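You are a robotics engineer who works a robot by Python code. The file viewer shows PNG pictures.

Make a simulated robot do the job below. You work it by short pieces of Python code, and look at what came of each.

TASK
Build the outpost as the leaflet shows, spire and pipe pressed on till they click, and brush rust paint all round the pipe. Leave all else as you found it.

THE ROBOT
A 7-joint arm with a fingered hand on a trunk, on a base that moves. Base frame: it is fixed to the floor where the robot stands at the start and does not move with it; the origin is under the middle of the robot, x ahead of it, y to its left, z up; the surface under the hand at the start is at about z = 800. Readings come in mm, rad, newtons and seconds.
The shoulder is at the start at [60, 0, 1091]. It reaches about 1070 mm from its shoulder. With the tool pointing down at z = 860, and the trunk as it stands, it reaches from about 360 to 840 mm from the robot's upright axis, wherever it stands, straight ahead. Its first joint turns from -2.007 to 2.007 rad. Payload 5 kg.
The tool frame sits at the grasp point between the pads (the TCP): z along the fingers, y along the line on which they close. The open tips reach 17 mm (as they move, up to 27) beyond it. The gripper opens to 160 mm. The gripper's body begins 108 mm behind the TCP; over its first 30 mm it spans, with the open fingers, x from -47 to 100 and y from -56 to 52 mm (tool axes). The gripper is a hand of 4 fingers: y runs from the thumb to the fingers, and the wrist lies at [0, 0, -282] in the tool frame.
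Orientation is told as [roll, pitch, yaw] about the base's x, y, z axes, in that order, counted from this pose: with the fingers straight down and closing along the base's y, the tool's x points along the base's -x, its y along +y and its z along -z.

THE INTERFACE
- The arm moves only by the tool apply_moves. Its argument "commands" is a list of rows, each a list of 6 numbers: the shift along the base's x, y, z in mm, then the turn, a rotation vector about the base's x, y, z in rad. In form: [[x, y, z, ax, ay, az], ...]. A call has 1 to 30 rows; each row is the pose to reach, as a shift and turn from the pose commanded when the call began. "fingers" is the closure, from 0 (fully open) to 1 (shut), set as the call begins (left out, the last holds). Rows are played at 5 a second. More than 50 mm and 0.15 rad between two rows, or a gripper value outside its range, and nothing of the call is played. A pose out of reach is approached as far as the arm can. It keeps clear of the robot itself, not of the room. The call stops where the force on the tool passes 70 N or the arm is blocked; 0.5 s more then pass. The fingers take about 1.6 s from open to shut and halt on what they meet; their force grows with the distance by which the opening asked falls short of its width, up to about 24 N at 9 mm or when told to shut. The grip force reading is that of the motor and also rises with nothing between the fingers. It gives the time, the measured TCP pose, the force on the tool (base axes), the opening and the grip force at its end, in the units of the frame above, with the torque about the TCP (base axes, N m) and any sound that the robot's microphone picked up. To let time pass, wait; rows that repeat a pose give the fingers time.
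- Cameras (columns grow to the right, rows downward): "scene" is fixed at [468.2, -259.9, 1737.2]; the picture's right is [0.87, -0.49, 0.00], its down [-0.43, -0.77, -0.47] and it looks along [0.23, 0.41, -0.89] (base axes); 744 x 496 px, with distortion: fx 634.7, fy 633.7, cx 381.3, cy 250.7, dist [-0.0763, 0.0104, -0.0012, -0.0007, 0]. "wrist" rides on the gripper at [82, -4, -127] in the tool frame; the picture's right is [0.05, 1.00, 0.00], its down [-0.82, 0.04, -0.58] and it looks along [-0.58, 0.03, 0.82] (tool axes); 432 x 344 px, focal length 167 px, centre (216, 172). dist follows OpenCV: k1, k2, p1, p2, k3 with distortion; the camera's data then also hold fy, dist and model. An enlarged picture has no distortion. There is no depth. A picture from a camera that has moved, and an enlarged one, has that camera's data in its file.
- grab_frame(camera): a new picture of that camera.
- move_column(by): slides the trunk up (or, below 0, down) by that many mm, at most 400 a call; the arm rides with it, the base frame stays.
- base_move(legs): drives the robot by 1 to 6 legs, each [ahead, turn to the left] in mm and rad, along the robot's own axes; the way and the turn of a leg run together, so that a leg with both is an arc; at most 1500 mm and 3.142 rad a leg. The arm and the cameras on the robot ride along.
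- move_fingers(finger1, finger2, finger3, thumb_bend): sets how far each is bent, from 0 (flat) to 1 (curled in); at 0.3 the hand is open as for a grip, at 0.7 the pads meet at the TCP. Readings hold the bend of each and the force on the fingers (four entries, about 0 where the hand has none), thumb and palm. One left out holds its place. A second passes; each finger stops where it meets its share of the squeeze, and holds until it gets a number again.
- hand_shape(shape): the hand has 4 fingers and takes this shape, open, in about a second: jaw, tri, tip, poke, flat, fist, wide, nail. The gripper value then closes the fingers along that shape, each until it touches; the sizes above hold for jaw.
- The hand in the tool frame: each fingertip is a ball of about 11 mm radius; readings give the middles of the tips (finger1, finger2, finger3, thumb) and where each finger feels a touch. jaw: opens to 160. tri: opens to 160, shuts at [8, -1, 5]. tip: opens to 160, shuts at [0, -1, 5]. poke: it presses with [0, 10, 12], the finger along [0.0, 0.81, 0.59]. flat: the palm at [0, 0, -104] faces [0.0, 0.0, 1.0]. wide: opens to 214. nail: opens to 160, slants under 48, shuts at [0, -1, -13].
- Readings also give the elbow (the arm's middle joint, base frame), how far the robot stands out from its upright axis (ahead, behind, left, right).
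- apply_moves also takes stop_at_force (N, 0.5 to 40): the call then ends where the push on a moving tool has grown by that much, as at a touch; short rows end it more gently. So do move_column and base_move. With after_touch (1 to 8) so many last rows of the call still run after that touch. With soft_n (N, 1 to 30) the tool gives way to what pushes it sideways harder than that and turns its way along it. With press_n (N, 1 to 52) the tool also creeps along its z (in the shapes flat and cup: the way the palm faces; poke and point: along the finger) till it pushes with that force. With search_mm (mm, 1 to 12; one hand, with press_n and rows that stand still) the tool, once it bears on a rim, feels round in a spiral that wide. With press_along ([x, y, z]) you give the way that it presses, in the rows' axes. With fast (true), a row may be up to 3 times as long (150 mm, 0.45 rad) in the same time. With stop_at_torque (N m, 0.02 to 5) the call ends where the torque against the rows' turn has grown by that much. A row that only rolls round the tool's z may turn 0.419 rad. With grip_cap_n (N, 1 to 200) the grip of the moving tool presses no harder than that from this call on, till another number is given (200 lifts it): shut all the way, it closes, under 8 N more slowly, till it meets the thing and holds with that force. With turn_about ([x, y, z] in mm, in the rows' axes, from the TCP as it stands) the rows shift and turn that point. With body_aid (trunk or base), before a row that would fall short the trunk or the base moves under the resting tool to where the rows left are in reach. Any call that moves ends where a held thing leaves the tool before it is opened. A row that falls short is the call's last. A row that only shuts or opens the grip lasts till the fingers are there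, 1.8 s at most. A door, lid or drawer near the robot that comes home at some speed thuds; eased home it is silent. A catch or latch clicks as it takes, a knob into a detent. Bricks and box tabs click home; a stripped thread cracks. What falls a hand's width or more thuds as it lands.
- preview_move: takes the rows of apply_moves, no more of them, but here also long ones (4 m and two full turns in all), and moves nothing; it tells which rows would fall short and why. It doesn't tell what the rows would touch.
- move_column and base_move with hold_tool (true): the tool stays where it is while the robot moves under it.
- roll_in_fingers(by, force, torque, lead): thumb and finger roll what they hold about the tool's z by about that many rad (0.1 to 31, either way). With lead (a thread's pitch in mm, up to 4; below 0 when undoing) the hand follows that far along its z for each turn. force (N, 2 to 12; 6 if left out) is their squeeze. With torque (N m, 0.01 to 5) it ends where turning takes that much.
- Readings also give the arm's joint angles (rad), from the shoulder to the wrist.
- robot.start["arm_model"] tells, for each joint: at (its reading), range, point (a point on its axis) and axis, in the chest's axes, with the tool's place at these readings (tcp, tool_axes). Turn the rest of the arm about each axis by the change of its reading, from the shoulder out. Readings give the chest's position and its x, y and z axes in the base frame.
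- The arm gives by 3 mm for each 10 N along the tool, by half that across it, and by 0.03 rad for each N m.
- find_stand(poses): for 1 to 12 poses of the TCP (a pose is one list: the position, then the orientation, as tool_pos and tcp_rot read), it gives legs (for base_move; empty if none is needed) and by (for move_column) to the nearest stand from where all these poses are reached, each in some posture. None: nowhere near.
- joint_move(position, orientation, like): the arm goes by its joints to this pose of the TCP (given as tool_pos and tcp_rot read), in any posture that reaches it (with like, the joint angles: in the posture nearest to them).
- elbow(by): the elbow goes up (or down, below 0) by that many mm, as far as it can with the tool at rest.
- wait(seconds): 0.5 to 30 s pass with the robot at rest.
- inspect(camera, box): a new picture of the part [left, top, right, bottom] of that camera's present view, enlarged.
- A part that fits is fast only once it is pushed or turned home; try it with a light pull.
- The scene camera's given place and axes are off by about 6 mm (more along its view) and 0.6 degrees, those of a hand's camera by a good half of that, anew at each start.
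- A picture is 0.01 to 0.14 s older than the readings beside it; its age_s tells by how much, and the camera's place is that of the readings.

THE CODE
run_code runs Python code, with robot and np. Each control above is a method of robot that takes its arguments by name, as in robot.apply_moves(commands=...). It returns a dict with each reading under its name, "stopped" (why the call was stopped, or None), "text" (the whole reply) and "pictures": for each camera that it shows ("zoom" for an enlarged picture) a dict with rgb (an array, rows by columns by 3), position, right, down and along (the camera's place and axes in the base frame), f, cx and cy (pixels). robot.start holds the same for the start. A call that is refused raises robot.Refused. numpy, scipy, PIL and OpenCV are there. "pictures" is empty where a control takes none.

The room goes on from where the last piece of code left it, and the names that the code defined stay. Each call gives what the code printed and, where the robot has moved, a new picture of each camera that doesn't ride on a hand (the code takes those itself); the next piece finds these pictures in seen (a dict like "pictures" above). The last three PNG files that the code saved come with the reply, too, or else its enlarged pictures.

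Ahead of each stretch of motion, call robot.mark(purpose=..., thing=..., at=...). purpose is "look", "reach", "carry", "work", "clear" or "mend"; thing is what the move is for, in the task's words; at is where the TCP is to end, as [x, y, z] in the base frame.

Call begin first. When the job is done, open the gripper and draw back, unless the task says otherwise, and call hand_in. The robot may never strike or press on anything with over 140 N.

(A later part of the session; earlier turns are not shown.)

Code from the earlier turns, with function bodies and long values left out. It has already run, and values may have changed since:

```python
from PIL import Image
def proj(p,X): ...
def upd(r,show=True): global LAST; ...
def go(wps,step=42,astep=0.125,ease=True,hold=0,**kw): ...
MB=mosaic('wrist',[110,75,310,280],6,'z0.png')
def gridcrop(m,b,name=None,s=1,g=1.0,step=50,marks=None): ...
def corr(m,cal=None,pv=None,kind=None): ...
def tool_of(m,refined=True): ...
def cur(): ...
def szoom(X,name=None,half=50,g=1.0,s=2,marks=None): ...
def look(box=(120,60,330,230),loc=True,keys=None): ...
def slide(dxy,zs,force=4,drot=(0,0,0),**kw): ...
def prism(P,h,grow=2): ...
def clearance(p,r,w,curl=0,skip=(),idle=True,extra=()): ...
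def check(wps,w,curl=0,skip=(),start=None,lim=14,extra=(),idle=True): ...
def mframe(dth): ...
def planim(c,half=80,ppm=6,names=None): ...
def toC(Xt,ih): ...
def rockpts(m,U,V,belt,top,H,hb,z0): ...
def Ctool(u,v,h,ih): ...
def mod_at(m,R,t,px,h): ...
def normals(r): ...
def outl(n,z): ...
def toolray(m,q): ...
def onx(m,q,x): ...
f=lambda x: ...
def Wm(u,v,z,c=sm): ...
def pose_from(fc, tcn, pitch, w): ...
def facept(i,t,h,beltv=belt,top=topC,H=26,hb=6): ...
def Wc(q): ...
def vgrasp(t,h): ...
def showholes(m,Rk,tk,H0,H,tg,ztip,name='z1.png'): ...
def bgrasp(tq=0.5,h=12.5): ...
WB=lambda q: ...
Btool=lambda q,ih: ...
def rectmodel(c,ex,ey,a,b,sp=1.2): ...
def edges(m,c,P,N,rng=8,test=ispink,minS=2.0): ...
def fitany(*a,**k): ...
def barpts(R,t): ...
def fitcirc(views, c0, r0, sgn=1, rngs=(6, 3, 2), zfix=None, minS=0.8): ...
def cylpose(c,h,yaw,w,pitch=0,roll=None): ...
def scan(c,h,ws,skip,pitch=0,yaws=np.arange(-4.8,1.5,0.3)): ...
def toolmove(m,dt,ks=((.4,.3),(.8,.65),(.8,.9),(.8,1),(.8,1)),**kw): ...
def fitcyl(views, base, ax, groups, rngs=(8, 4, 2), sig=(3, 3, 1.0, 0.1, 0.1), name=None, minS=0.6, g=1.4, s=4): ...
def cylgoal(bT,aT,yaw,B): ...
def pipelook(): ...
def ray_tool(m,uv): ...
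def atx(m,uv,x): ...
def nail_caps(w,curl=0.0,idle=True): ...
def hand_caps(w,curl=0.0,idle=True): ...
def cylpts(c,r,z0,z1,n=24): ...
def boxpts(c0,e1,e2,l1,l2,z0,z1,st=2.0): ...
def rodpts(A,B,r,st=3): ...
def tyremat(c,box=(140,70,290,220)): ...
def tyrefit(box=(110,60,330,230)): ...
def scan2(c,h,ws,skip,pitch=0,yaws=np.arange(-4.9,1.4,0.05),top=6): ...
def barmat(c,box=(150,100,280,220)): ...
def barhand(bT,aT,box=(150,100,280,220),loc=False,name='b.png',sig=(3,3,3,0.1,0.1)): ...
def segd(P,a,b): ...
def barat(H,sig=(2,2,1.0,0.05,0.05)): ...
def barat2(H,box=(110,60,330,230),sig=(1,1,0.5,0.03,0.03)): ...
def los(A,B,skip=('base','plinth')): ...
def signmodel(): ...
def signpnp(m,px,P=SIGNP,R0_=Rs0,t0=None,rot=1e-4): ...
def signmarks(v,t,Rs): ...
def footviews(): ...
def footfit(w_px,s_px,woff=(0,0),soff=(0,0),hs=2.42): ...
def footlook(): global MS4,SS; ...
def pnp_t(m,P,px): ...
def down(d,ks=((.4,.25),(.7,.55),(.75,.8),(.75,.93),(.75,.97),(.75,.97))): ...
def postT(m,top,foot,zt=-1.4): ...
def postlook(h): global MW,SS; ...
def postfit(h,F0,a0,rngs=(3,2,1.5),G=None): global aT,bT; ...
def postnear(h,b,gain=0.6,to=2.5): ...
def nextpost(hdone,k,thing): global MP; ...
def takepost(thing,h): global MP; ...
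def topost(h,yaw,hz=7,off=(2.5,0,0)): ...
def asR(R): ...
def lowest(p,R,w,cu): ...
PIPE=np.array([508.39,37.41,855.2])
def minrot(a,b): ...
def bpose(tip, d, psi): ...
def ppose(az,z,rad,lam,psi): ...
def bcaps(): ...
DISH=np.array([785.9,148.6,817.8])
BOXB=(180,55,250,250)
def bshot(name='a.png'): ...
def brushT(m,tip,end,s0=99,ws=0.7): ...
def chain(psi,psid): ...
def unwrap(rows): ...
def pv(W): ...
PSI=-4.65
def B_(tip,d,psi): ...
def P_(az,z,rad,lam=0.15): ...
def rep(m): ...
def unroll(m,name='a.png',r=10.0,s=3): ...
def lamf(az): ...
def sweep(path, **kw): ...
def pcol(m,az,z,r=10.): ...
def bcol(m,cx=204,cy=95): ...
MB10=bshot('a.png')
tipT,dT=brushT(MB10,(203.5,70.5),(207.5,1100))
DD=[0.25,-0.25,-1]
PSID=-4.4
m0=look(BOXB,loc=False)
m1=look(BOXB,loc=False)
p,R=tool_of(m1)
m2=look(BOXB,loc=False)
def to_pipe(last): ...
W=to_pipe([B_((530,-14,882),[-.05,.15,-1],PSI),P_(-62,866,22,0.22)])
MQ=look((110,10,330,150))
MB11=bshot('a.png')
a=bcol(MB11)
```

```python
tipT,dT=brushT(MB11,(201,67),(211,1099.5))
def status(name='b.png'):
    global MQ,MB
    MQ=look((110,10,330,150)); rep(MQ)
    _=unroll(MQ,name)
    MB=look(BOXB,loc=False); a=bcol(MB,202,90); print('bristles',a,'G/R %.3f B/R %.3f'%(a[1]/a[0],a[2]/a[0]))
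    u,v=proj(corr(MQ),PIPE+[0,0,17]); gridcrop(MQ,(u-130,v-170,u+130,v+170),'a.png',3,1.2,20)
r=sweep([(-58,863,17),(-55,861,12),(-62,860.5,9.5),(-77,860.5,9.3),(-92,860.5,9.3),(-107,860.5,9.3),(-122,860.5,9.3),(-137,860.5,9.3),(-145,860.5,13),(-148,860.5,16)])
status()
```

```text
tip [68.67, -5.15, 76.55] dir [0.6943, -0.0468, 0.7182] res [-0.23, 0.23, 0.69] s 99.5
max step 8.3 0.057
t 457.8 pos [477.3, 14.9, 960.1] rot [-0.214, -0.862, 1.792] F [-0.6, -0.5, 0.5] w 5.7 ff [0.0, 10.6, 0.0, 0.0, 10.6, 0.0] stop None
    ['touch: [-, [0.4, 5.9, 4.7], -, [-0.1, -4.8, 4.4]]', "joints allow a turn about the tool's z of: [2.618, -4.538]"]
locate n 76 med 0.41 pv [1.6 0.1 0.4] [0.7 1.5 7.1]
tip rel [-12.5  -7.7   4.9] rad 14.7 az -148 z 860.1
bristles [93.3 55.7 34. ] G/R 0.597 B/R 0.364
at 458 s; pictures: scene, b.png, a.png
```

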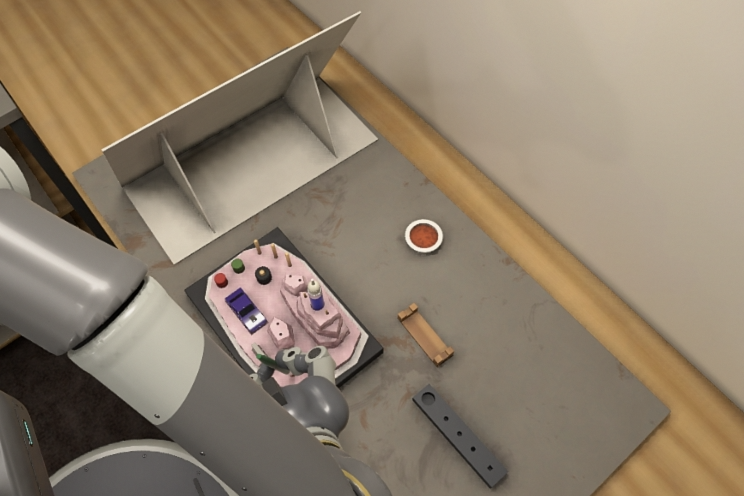

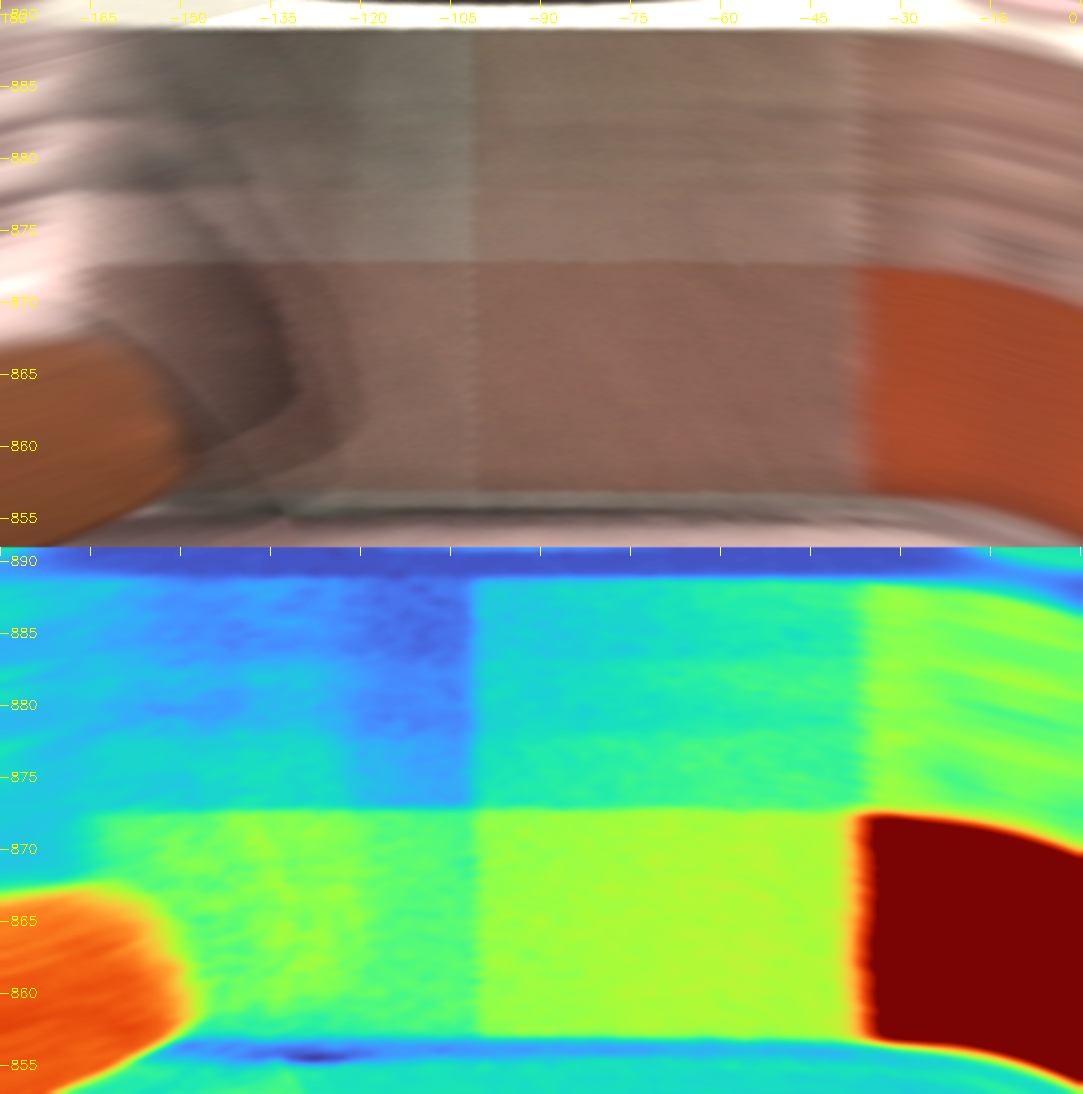

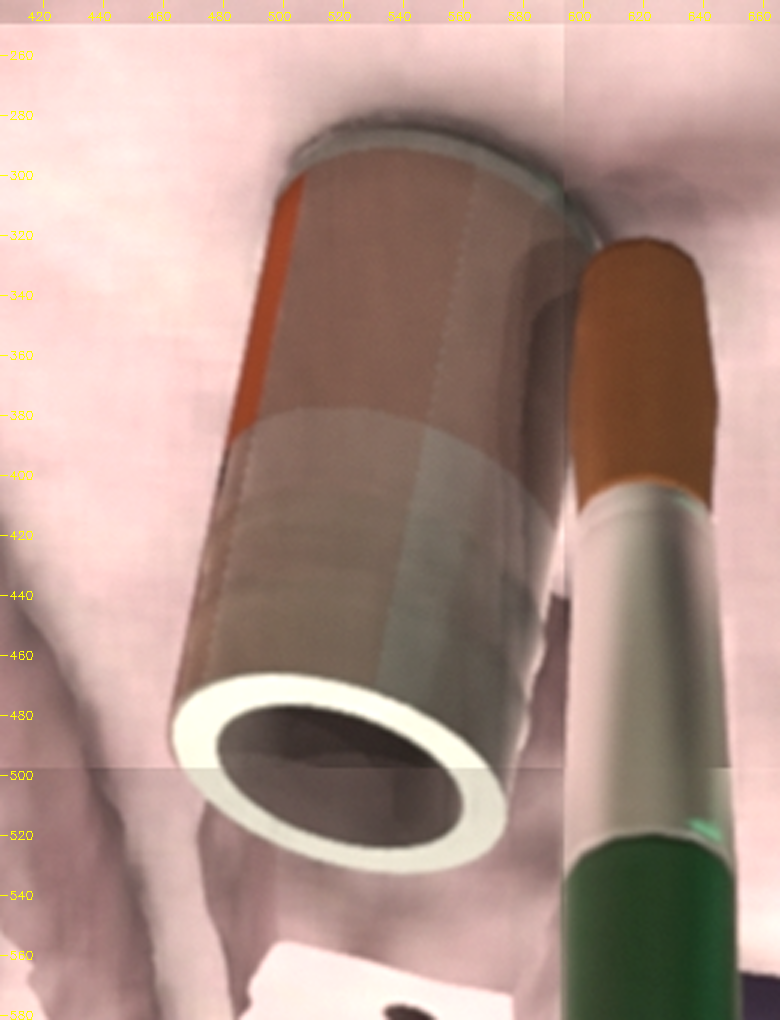

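```python
r=sweep([(-156,860.5,12.5),(-155,860.5,9.5),(-141,860.5,9.3),(-127,860.5,9.3),(-118,860.5,9.3)])
status()
```

```text
max step 7.8 0.054
t 459.1 pos [493.1, 5.9, 960.1] rot [-0.124, -0.956, 1.727] F [0.7, -0.3, 0.1] w 5.7 ff [0.0, 10.7, 0.0, 0.1, 10.6, 0.0] stop None
    ['touch: [-, [-0.9, 5.1, 5.1], -, [-0.2, -4.8, 3.5]]', "joints allow a turn about the tool's z of: [2.443, -5.934]"]
locate n 62 med 0.25 pv [ 0.1 -0.4 -0.7] [0.8 2.6 5.9]
tip rel [-4.1 -9.9  5.7] rad 10.7 az -112 z 860.9
bristles [102.1  64.6  39.6] G/R 0.633 B/R 0.388
at 459 s; pictures: scene, b.png, a.png
```

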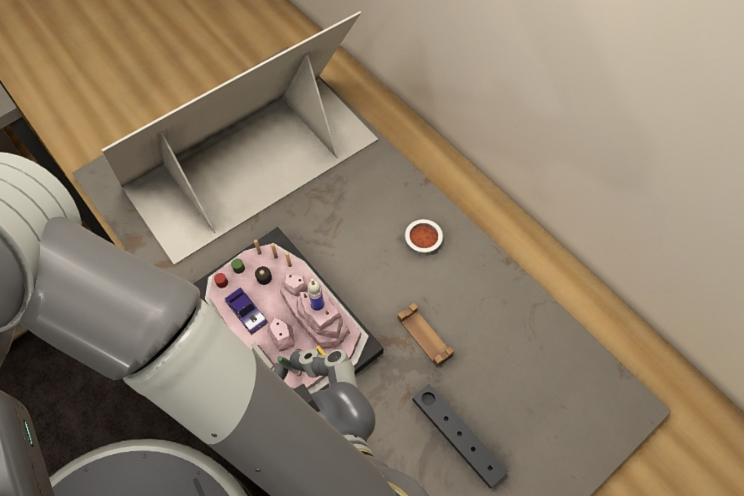

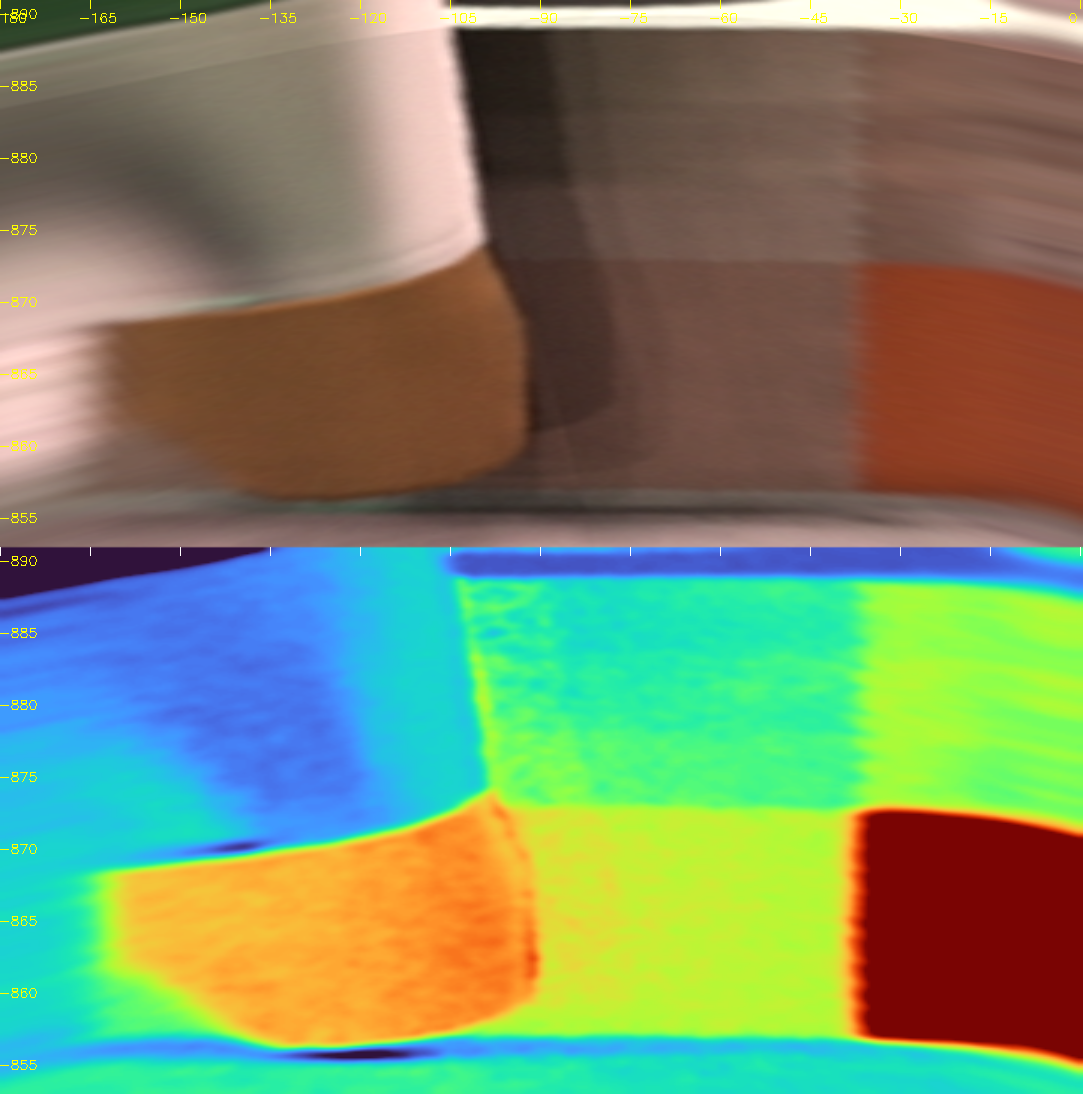

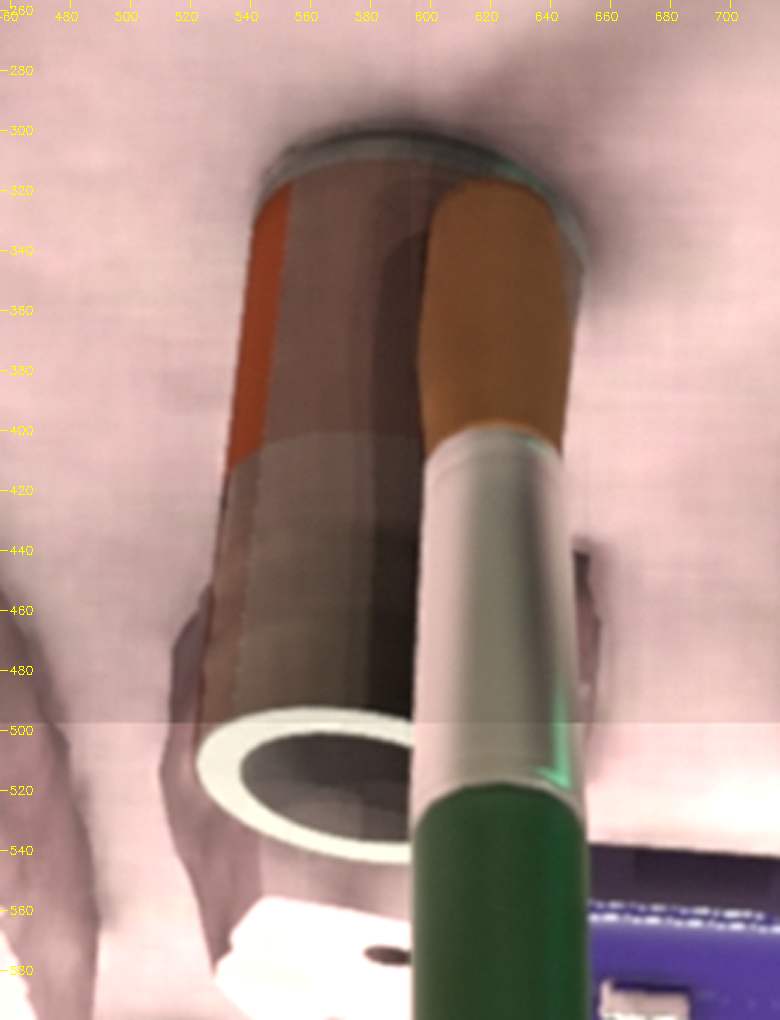

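```python
r=sweep([(-110,861.5,9.3),(-98,862,9.3),(-84,861.5,9.3),(-70,861,9.3),(-58,860.5,9.3)])
status()
for az,z in((-120,880),(-120,865),(-108,880),(-108,865),(-95,880),(-95,865)): 
    a=pcol(MQ,az,z); print(az,z,a,'%.3f'%(a[1]/a[0]))
```

```text
max step 7.7 0.053
t 460.5 pos [521.2, 8.6, 957.5] rot [0.246, -0.944, 1.448] F [-0.1, 0.5, 0.3] w 5.7 ff [0.0, 10.6, 0.0, 0.0, 10.7, 0.0] stop None
    ['touch: [-, [0.0, 4.5, 4.9], -, [0.4, -4.2, 5.6]]', "joints allow a turn about the tool's z of: [2.269, -6.109]"]
locate n 69 med 0.35 pv [ 1.3 -0.2 -0. ] [-0.5  1.7  5.8]
tip rel [ 2.5 -8.1  4. ] rad 8.5 az -73 z 859.2
bristles [103.8  66.7  40.9] G/R 0.642 B/R 0.394
-120 880 [106.6  99.6  90.5] 0.934
-120 865 [102.5  77.8  67.6] 0.759
-108 880 [91.8 85.9 78.2] 0.936
-108 865 [84.6 64.1 55.8] 0.757
-95 880 [65.6 56.4 49.7] 0.860
-95 865 [98.4 54.2 32.8] 0.551
at 460 s; pictures: scene, b.png, a.png
```

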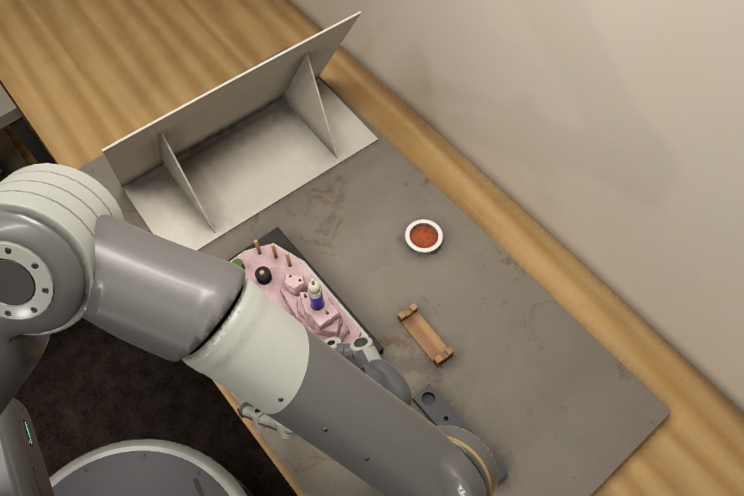

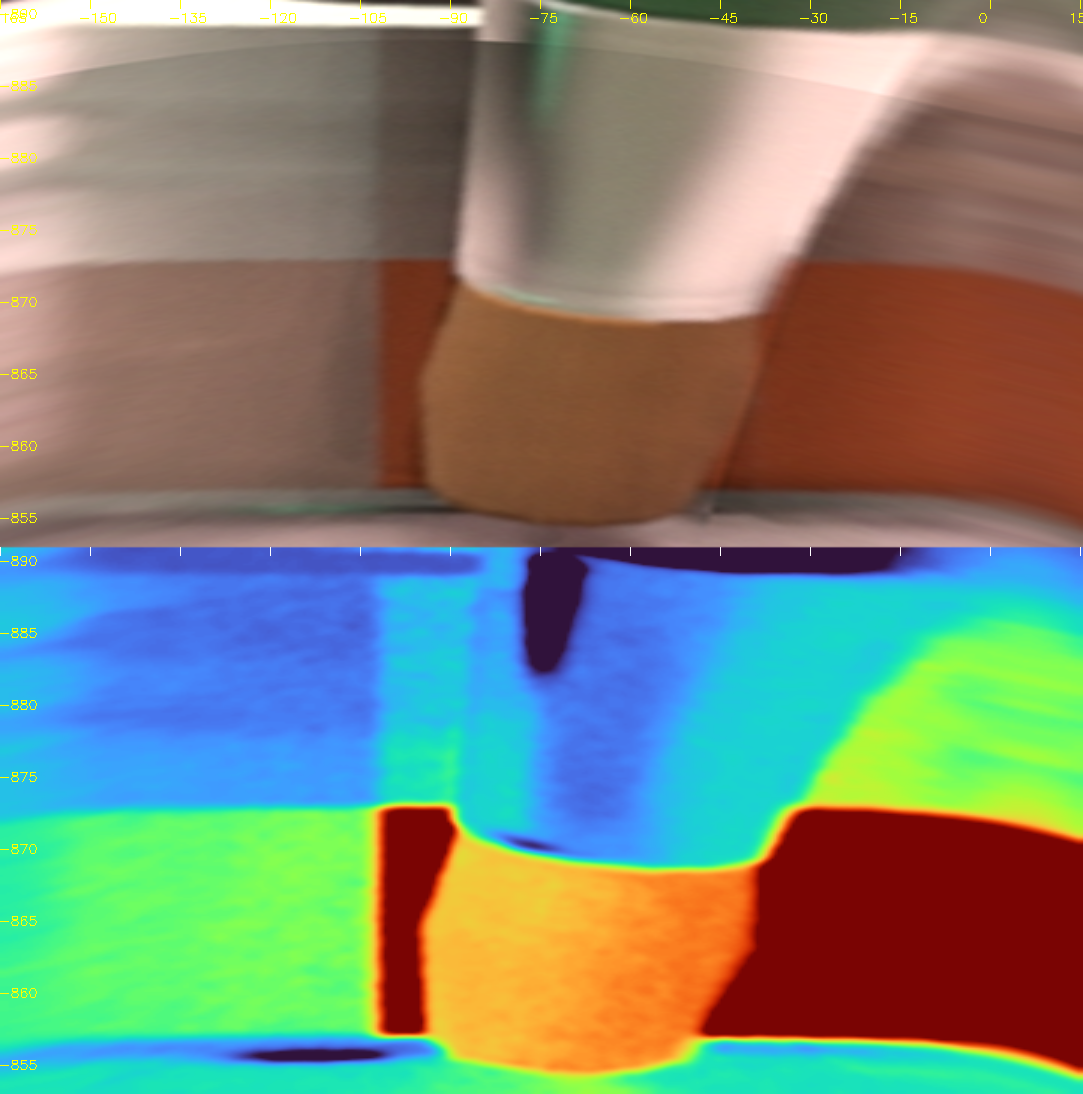

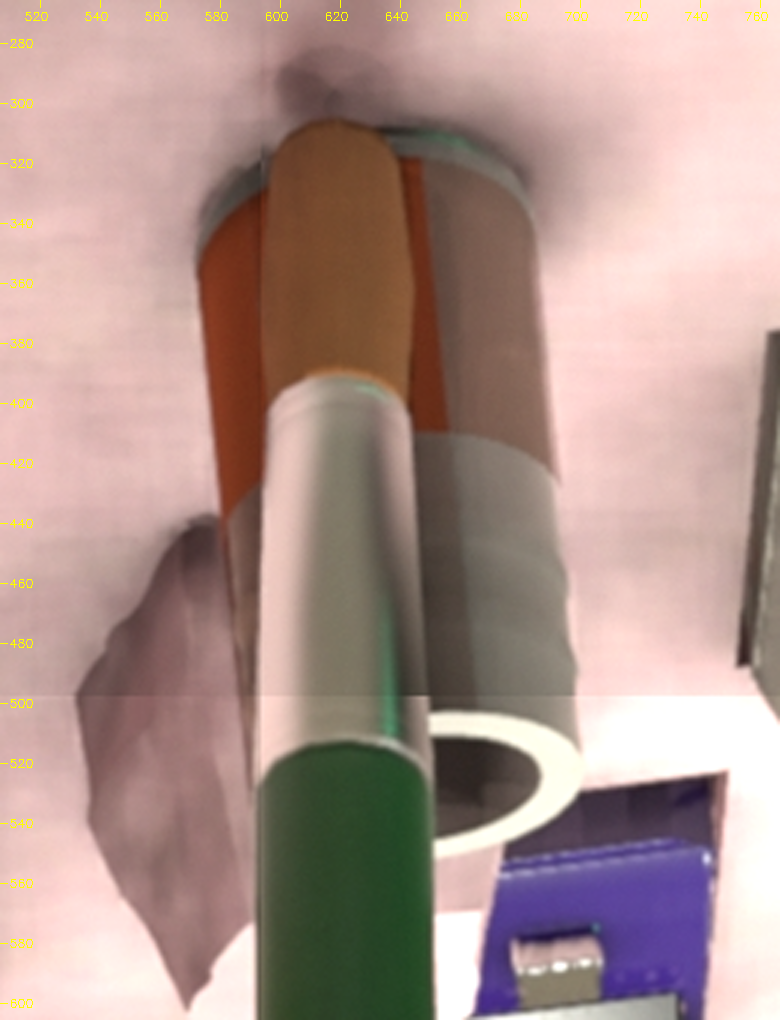

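```python
path=[(a,863.2+2.6*np.sin(np.radians((a-3)*6))*(a>10),9.0) for a in np.r_[-48,-32,-14,np.arange(3,290,15)]]
print(len(path))
r=sweep(path)
status()
```

```text
23
max step 8.7 0.058
t 465.6 pos [520.0, 6.1, 959.7] rot [0.182, -0.971, 1.497] F [0.2, -0.5, -0.2] w 5.7 ff [0.1, 10.6, 0.0, 0.1, 10.8, 0.0] stop None
    ['touch: [-, [0.0, 5.1, 4.9], -, [0.0, -4.7, 4.7]]', "joints allow a turn about the tool's z of: [2.269, -5.934]"]
locate n 73 med 0.34 pv [ 0.9 -0.7 -0.3] [-2.2  0.7  5.2]
tip rel [ 4.3 -9.1  5.5] rad 10.0 az -65 z 860.7
bristles [108.9  81.8  50.3] G/R 0.751 B/R 0.462
at 466 s; pictures: scene, b.png, a.png
```

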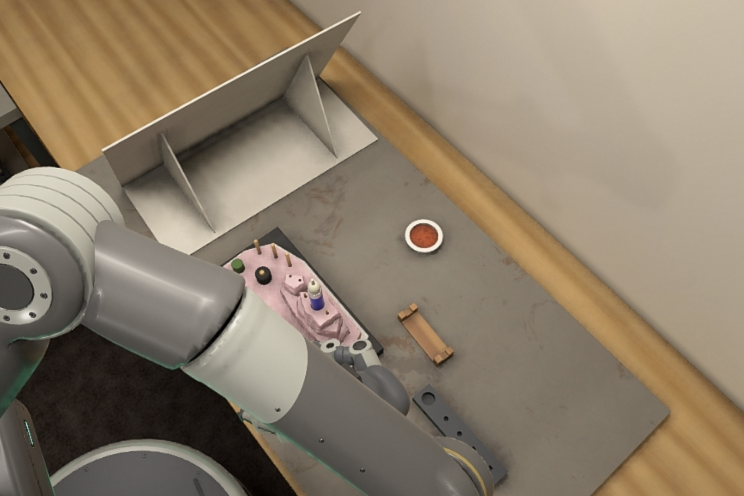

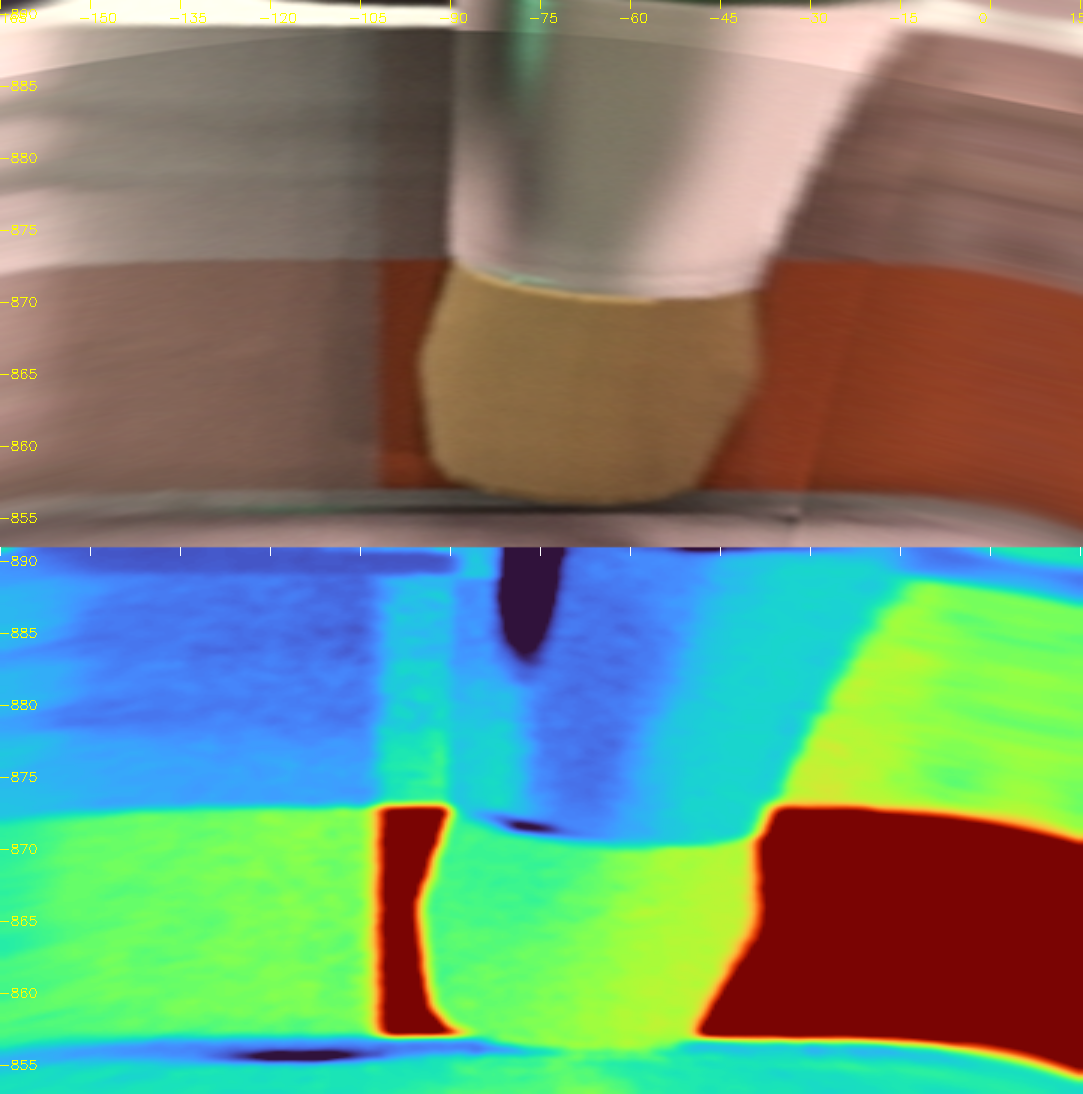

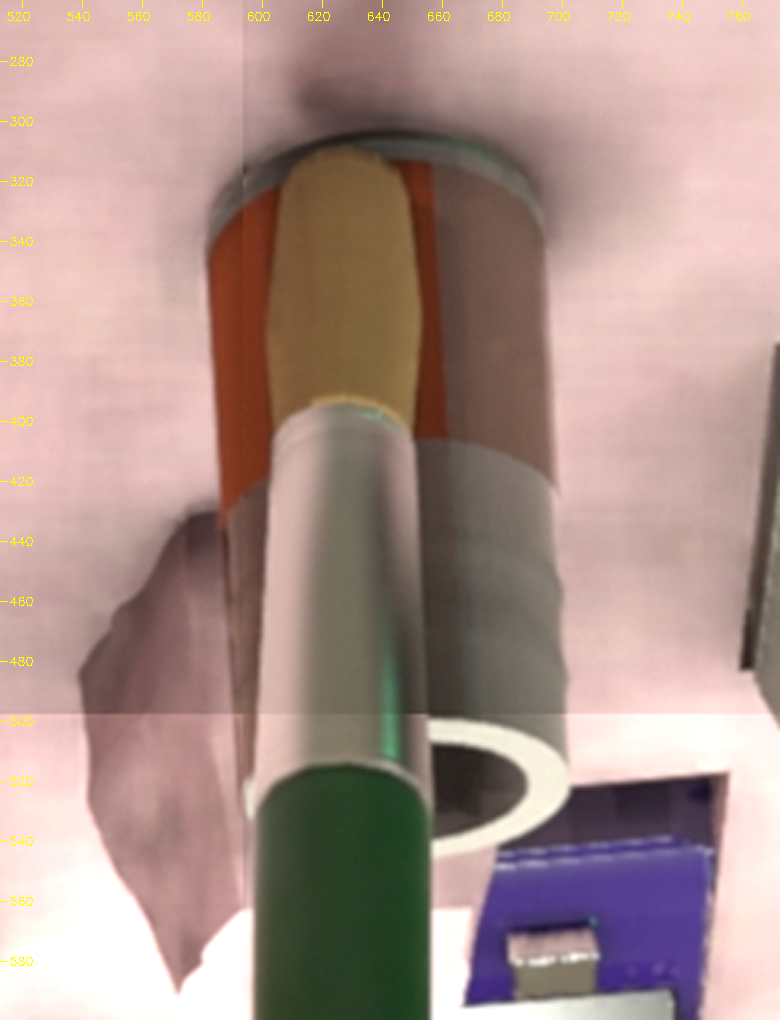

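```python
def dip():
    W=[P_(-70,868,19,0.2),B_((528,-12,884),[-.05,.15,-1],PSI),B_((590,-42,890),[0,.1,-1],PSI),B_((712,-22,885),[.05,0,-1],-4.58),B_((775,70,872),[.15,-.15,-1],-4.47),B_(DISH+[0,-8,34],DD,PSID),B_(DISH+[-2,0,12],DD,PSID)]
    return W
W=dip()
check(W,6,1.65,skip=('brush','pipe'),extra=bcaps(),lim=25); print(pv(W))
robot.mark(purpose='carry',thing='brush to the rust paint',at=[float(x) for x in W[-1][0]])
r=go(W,step=36)
p=np.array(r['tool_pos'])
robot.mark(purpose='work',thing='dip the brush in the rust paint',at=[float(p[0]),float(p[1]),919.5])
dz=p[2]-919.5; print(dz)
r=slide((0,0),[dz*0.35,dz*0.7,dz-1.5,dz+0.5,dz+2],force=1.5)
m1=look(BOXB,loc=False); a=bcol(m1,200,85); print('touch',a,a[1]/a[0])
gridcrop(m1,[60,0,360,300],'a.png',2,1.2,20)
SP=szoom(PIPE+[0,0,17],'b.png',16,1.2,4)
```

```text
clear: {'dish': (10.6, 'bristle', [760, 169, 928]), 'base': (10.7, 'bristle', [521, -1, 966]), 'sign': (18.4, 'bristle', [528, -20, 978])}
every row is in reach
t 468.8 pos [758.1, 167.4, 928.1] rot [-0.12, -0.468, 1.947] F [-0.7, -0.1, -0.6] w 5.7 ff [0.0, 10.6, 0.0, 0.1, 10.6, 0.0] stop None
    ['touch: [-, [-0.2, 5.6, 5.9], -, [-0.5, -5.3, 4.0]]', "joints allow a turn about the tool's z of: [1.745, -5.585]"]
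8.600000000000023
t 470.3 pos [759.7, 170.5, 920.9] rot [-0.12, -0.468, 1.947] F [-0.6, 0.0, 1.6] w 5.7 ff [0.0, 11.0, 0.1, 0.0, 11.1, 0.0] stop stopped in row 5: the force on the tool changed by as much as was asked; the commanded pose now lies on the row's line, as far along as the tool got
    ['touch: [-, [-0.2, 4.4, 5.0], -, [0.2, -4.8, 4.6]]', "joints allow a turn about the tool's z of: [1.745, -5.585]", "stopped in row 5: the force on the tool changed by as much as was asked; the commanded pose now lies on the row's line, as far along as the tool got"]
touch [89.8 47.9 27.3] 0.5337508698677801
at 470 s; pictures: scene, a.png, b.png
```

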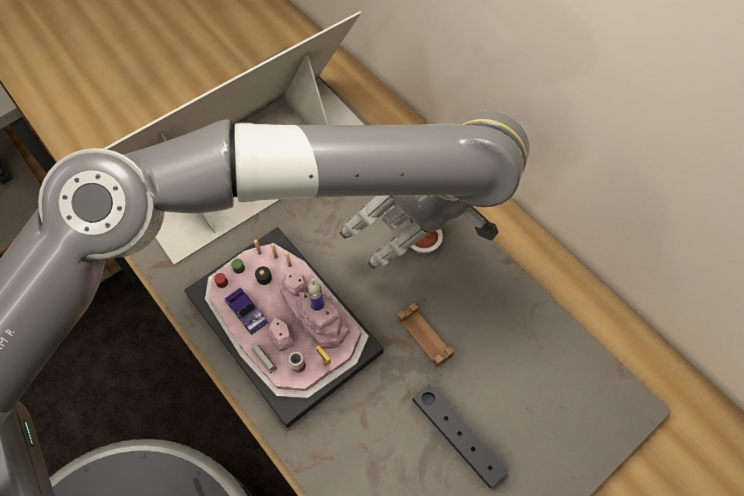

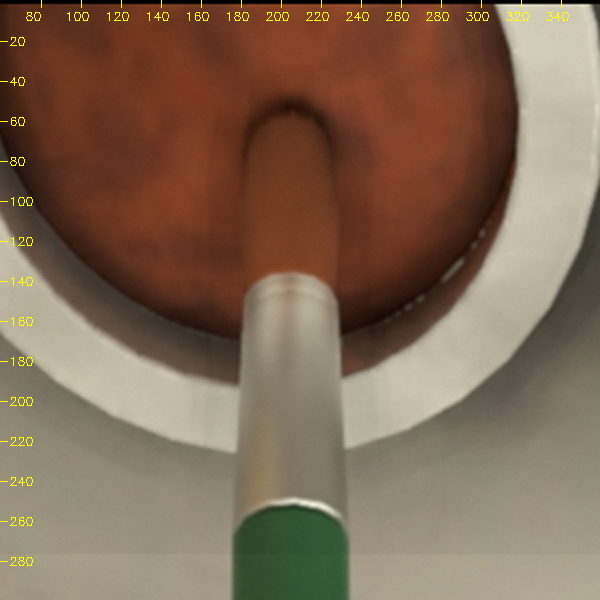

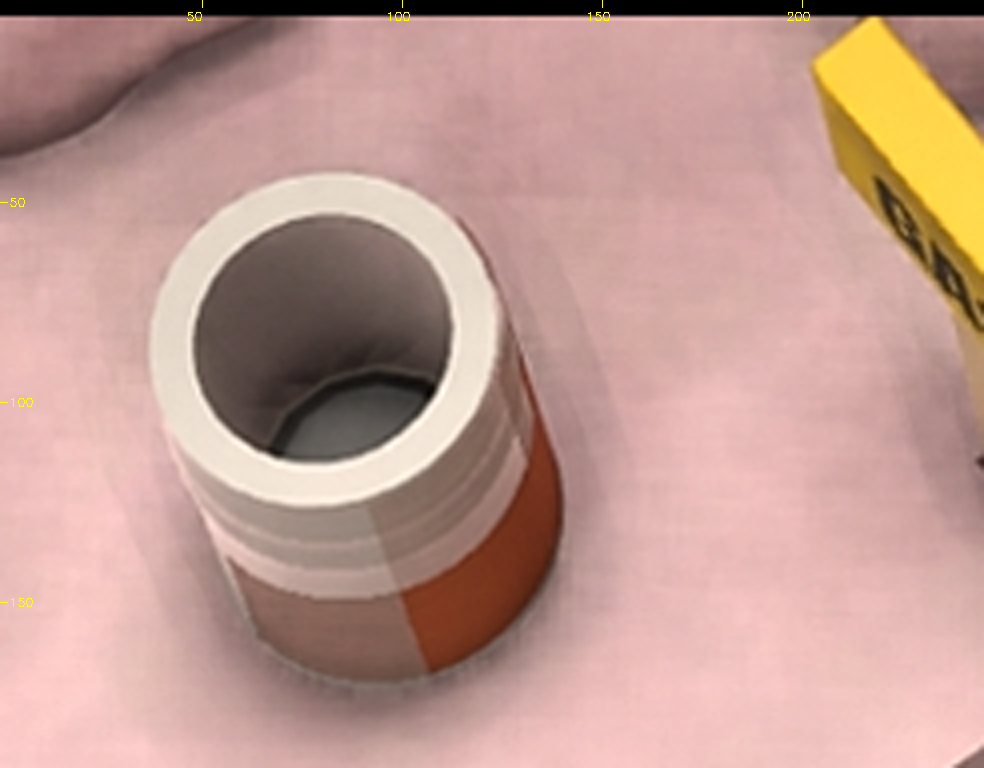

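```python
SP3=SP
def lamz(az,z):
    w=np.clip((z-863)/9,0,1); l0=0.22-0.06*np.exp(-(((az+10+180)%360-180)/35.)**2)
    return l0*(1-w)+w*(0.25-0.03*np.exp(-(((az+10+180)%360-180)/35.)**2))
def sweep(path,**kw):
    p0,r0=cur(); rows=[]
    for az,z,rad in path:
        p,r=P_(az,z,rad,lamz(az,z if len(path)<3 else zs_[len(rows)])) if False else P_(az,z,rad,lamz(az,np.mean([q[1] for q in path[max(0,len(rows)-2):len(rows)+3]])))
        rows.append([float(x) for x in np.r_[p-p0,(r*r0.inv()).as_rotvec()]])
    assert len(rows)<=30
    d=np.diff(np.vstack([np.zeros(6),rows]),axis=0); print('max step %.1f %.3f'%(np.linalg.norm(d[:,:3],axis=1).max(),np.linalg.norm(d[:,3:],axis=1).max()))
    robot.mark(purpose='work',thing='rust paint on the pipe',at=[float(x) for x in p])
    return upd(robot.apply_moves(commands=rows,**kw))
for az in range(-50,140,20):
    s=''
    for z,rad in((872.5,12),(880,12),(876,16)):
        p,r=P_(az,z,rad,lamz(az,876)); c=clearance(p,r,6,1.65,('brush','pipe','base'),True,bcaps()); k=min(c,key=lambda n:c[n][0]); s+=' | %5.1f %s %s'%(c[k][0],k,c[k][1])
    print(az,s)
W=to_pipe([B_((532,-12,886),[-.1,.15,-1],PSI),P_(-52,879,20,0.24)])
check(W,6,1.65,skip=('brush','dish'),extra=bcaps(),lim=25); print(pv(W))
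robot.mark(purpose='carry',thing='brush to the pipe',at=[float(x) for x in W[-1][0]])
r=go(W,step=36)
MQ=look((110,10,330,150)); rep(MQ)
MB11=bshot('a.png'); a=bcol(MB11); print(a,a[1]/a[0])
```

```text
-50  |  15.6 sign ferrule |  16.5 sign ferrule |  14.1 sign ferrule
-30  |  10.6 sign ferrule |  11.9 sign ferrule |   8.2 sign ferrule
-10  |   7.7 sign ferrule |   9.3 sign ferrule |   4.6 sign ferrule
10  |   9.4 sign ferrule |  10.7 sign ferrule |   7.2 sign ferrule
30  |  13.7 tower thtip |  14.9 tower thtip |  11.3 tower thnail
50  |  10.1 tower thtip |  10.2 tower thtip |   6.1 tower thtip
70  |  10.0 tower thmid |  13.0 tower thtip |   8.0 tower thmid
90  |  16.3 rockC bristle |  19.7 rockC bristle |  14.4 rockC bristle
110  |  17.2 rockC bristle |  20.6 rockC bristle |  15.4 rockC bristle
130  |  18.7 barrier bristle |  20.7 barrier bristle |  16.9 barrier bristle
clear: {'pipe': (7.0, 'bristle', [536, -1, 978]), 'sign': (12.3, 'ferrule', [539, -16, 982]), 'base': (23.6, 'bristle', [536, -1, 978])}
every row is in reach
t 473.5 pos [534.6, 1.2, 977.7] rot [0.301, -0.946, 1.407] F [-0.6, 0.7, -0.5] w 5.7 ff [0.1, 10.6, 0.1, 0.0, 10.6, 0.1] stop None
    ['touch: [-, [-0.1, 3.4, 5.4], -, [0.0, -5.0, 3.7]]', "joints allow a turn about the tool's z of: [2.094, -5.934]"]
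locate n 67 med 0.31 pv [ 1.   1.  -0.4] [ 0. -0.  4.]
tip rel [ 12.3 -15.3  23.6] rad 19.7 az -51 z 878.8
[89.7 48.4 26.9] 0.5390563321413645
at 473 s; pictures: scene, a.png
```

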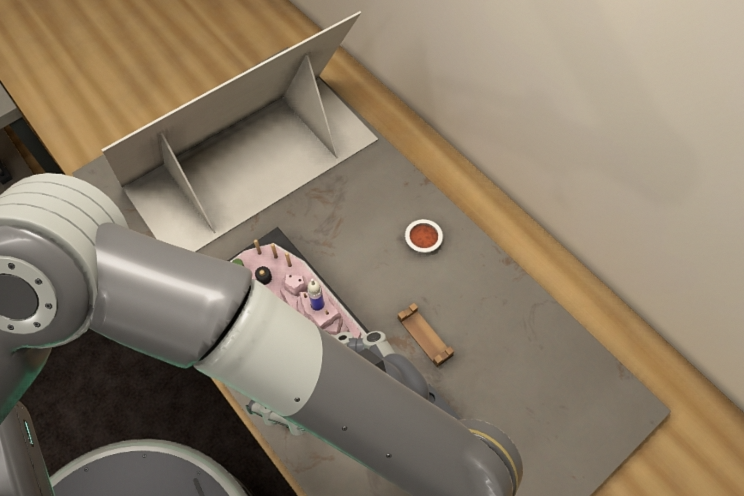

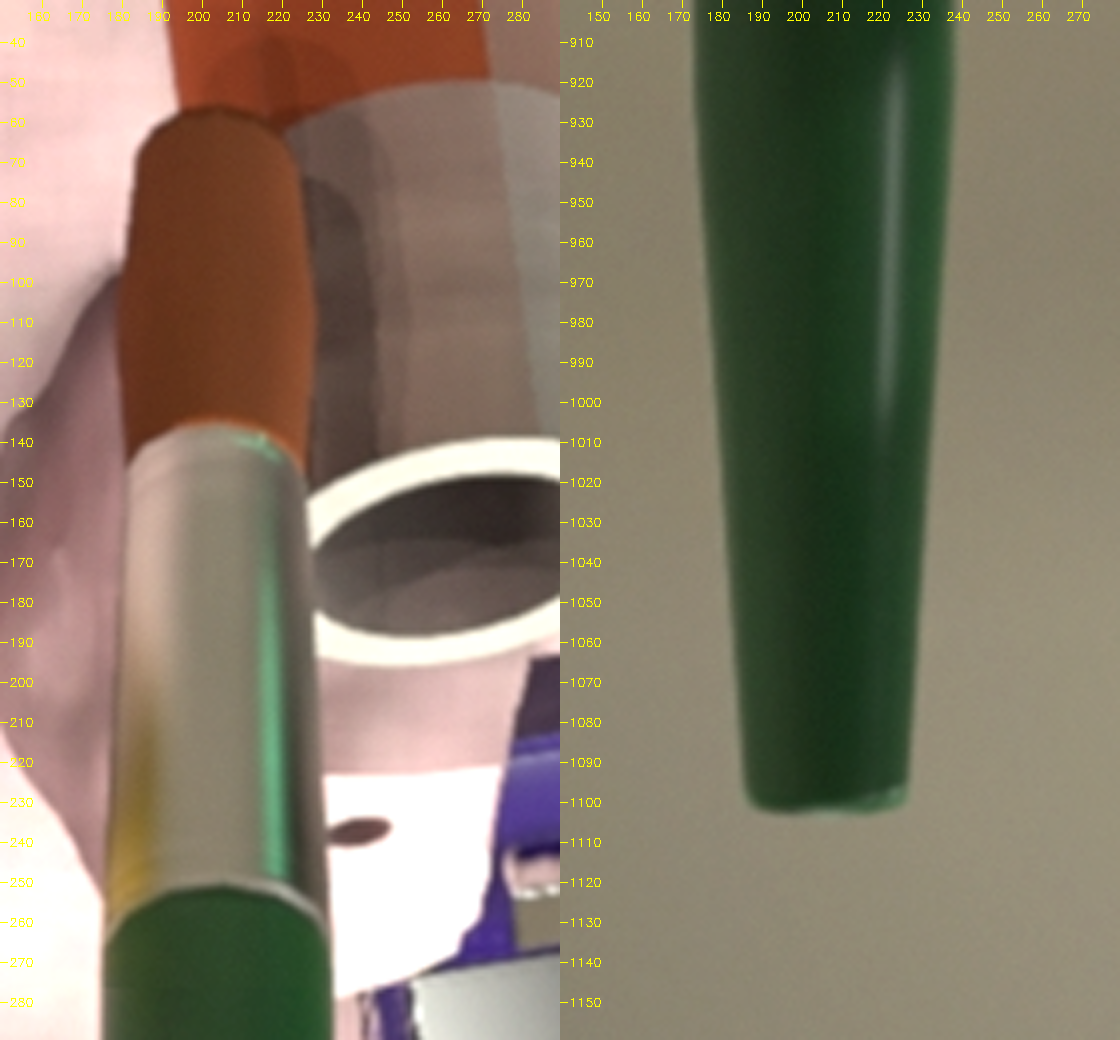

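```python
tipT,dT=brushT(MB11,(203.5,68.5),(206,1100))
def wave(a0,a1,zc,amp,rad=9.0,step=10):
    n=int(round(abs(a1-a0)/step)); return [(a,zc+amp*np.sin(np.radians(6*(a+42))),rad) for a in np.linspace(a0,a1,n+1)]
path=[(-40,877,16.5),(-24,877,14),(-14,877,11)]+wave(-12,-162,876.5,3.5)
r=sweep(path)
status()
```

```text
tip [68.46, -4.7, 76.75] dir [0.6923, -0.0399, 0.7205] res [-0.22, 0.22, 0.67] s 99.5
max step 11.3 0.065
t 477.7 pos [477.7, 23.5, 974.2] rot [-0.286, -0.809, 1.841] F [0.0, -0.5, 0.4] w 5.7 ff [0.0, 10.7, 0.0, 0.1, 10.5, 0.0] stop None
    ['touch: [-, [0.2, 4.1, 5.2], -, [-0.1, -4.4, 4.0]]', "joints allow a turn about the tool's z of: [2.618, -4.538]"]
locate n 82 med 0.27 pv [ 2.  -0.1  0.6] [ 0.1 -0.1  3.9]
tip rel [-7.5 -3.2 20.4] rad 8.2 az -157 z 875.6
bristles [106.9  74.1  44.1] G/R 0.693 B/R 0.413
at 478 s; pictures: scene, b.png, a.png
```

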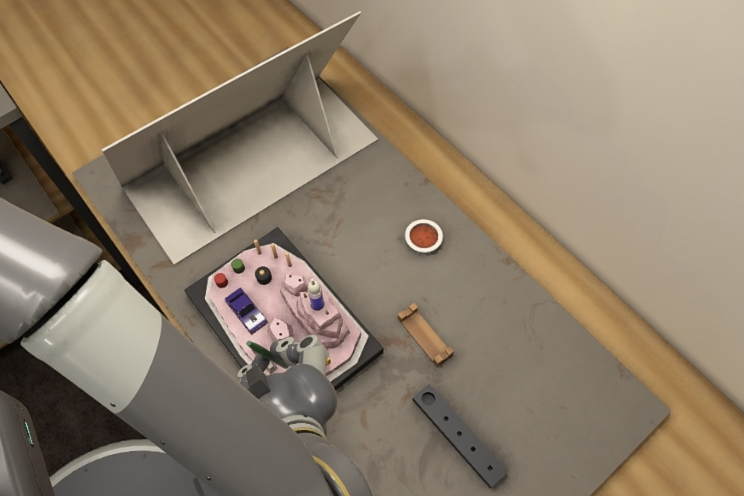

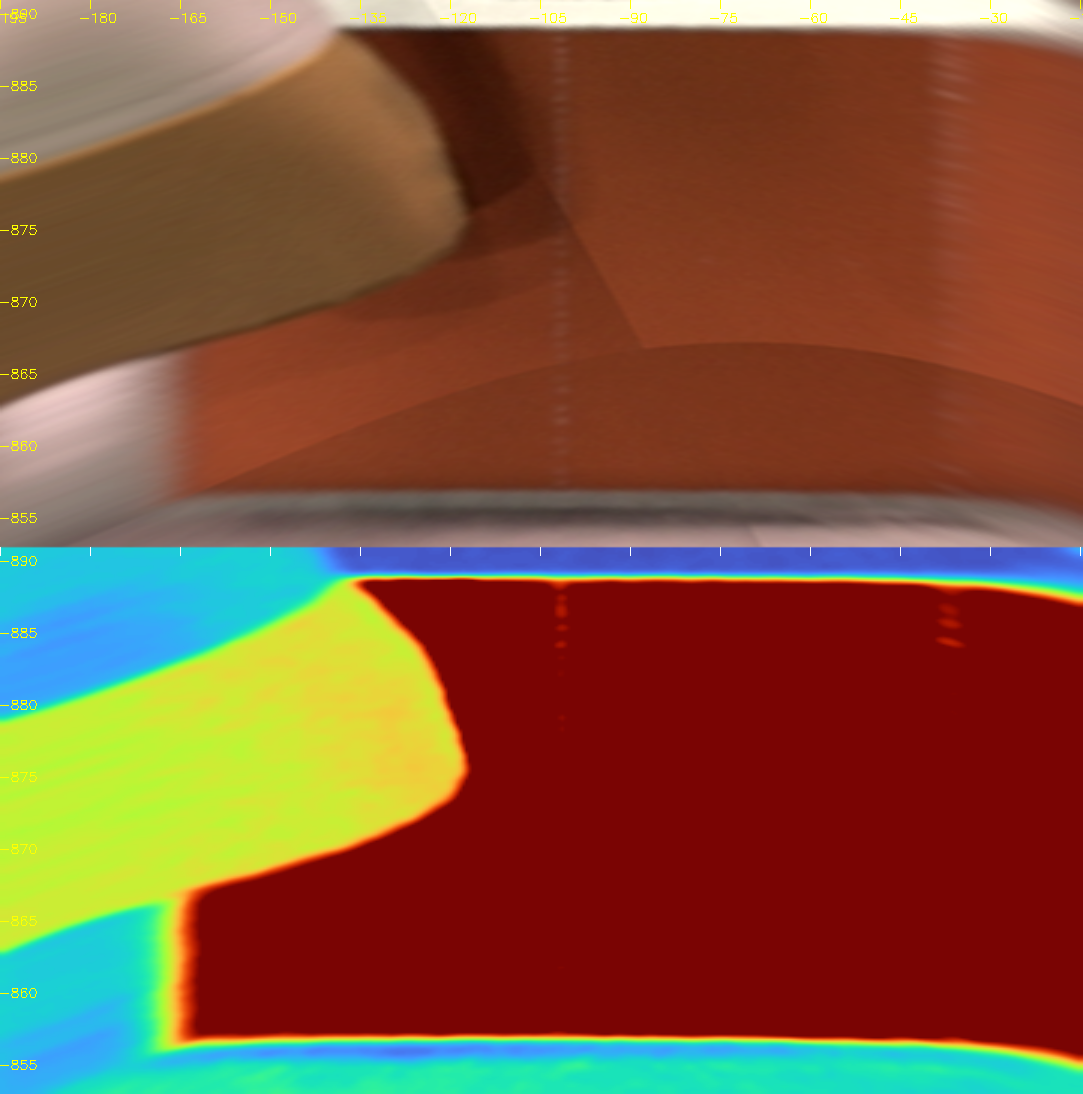

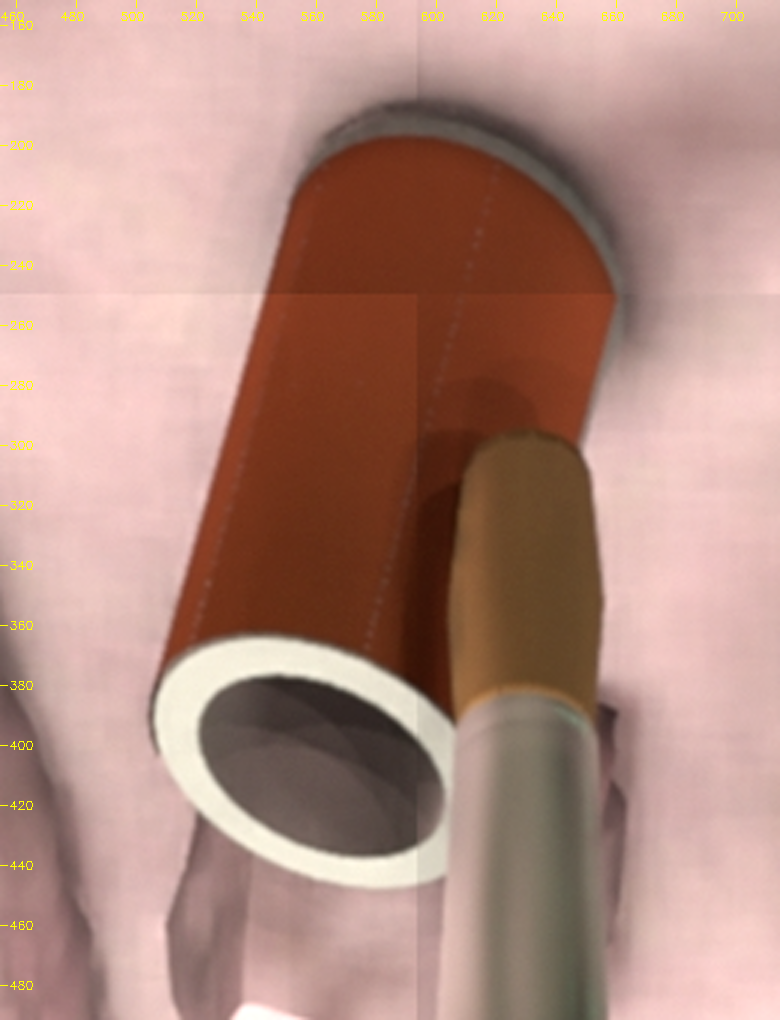

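```python
r=sweep(wave(-170,-220,877.5,3.5))
status()
```

```text
max step 7.0 0.043
t 479.3 pos [485.0, 55.2, 980.7] rot [-0.172, -0.588, 1.741] F [-0.3, -0.9, -0.3] w 5.7 ff [0.1, 11.0, 0.1, 0.1, 10.6, 0.0] stop None
    ['touch: [-, [0.4, 5.3, 6.5], -, [-0.9, -5.9, 4.0]]', "joints allow a turn about the tool's z of: [2.443, -4.887]"]
locate n 104 med 0.25 pv [ 0.7 -1.1  0.6] [-1.1  0.8  4.4]
tip rel [-4.1  3.9 24.8] rad 5.6 az 137 z 880.0
bristles [70.7 60.  55.5] G/R 0.848 B/R 0.784
at 479 s; pictures: scene, b.png, a.png
```

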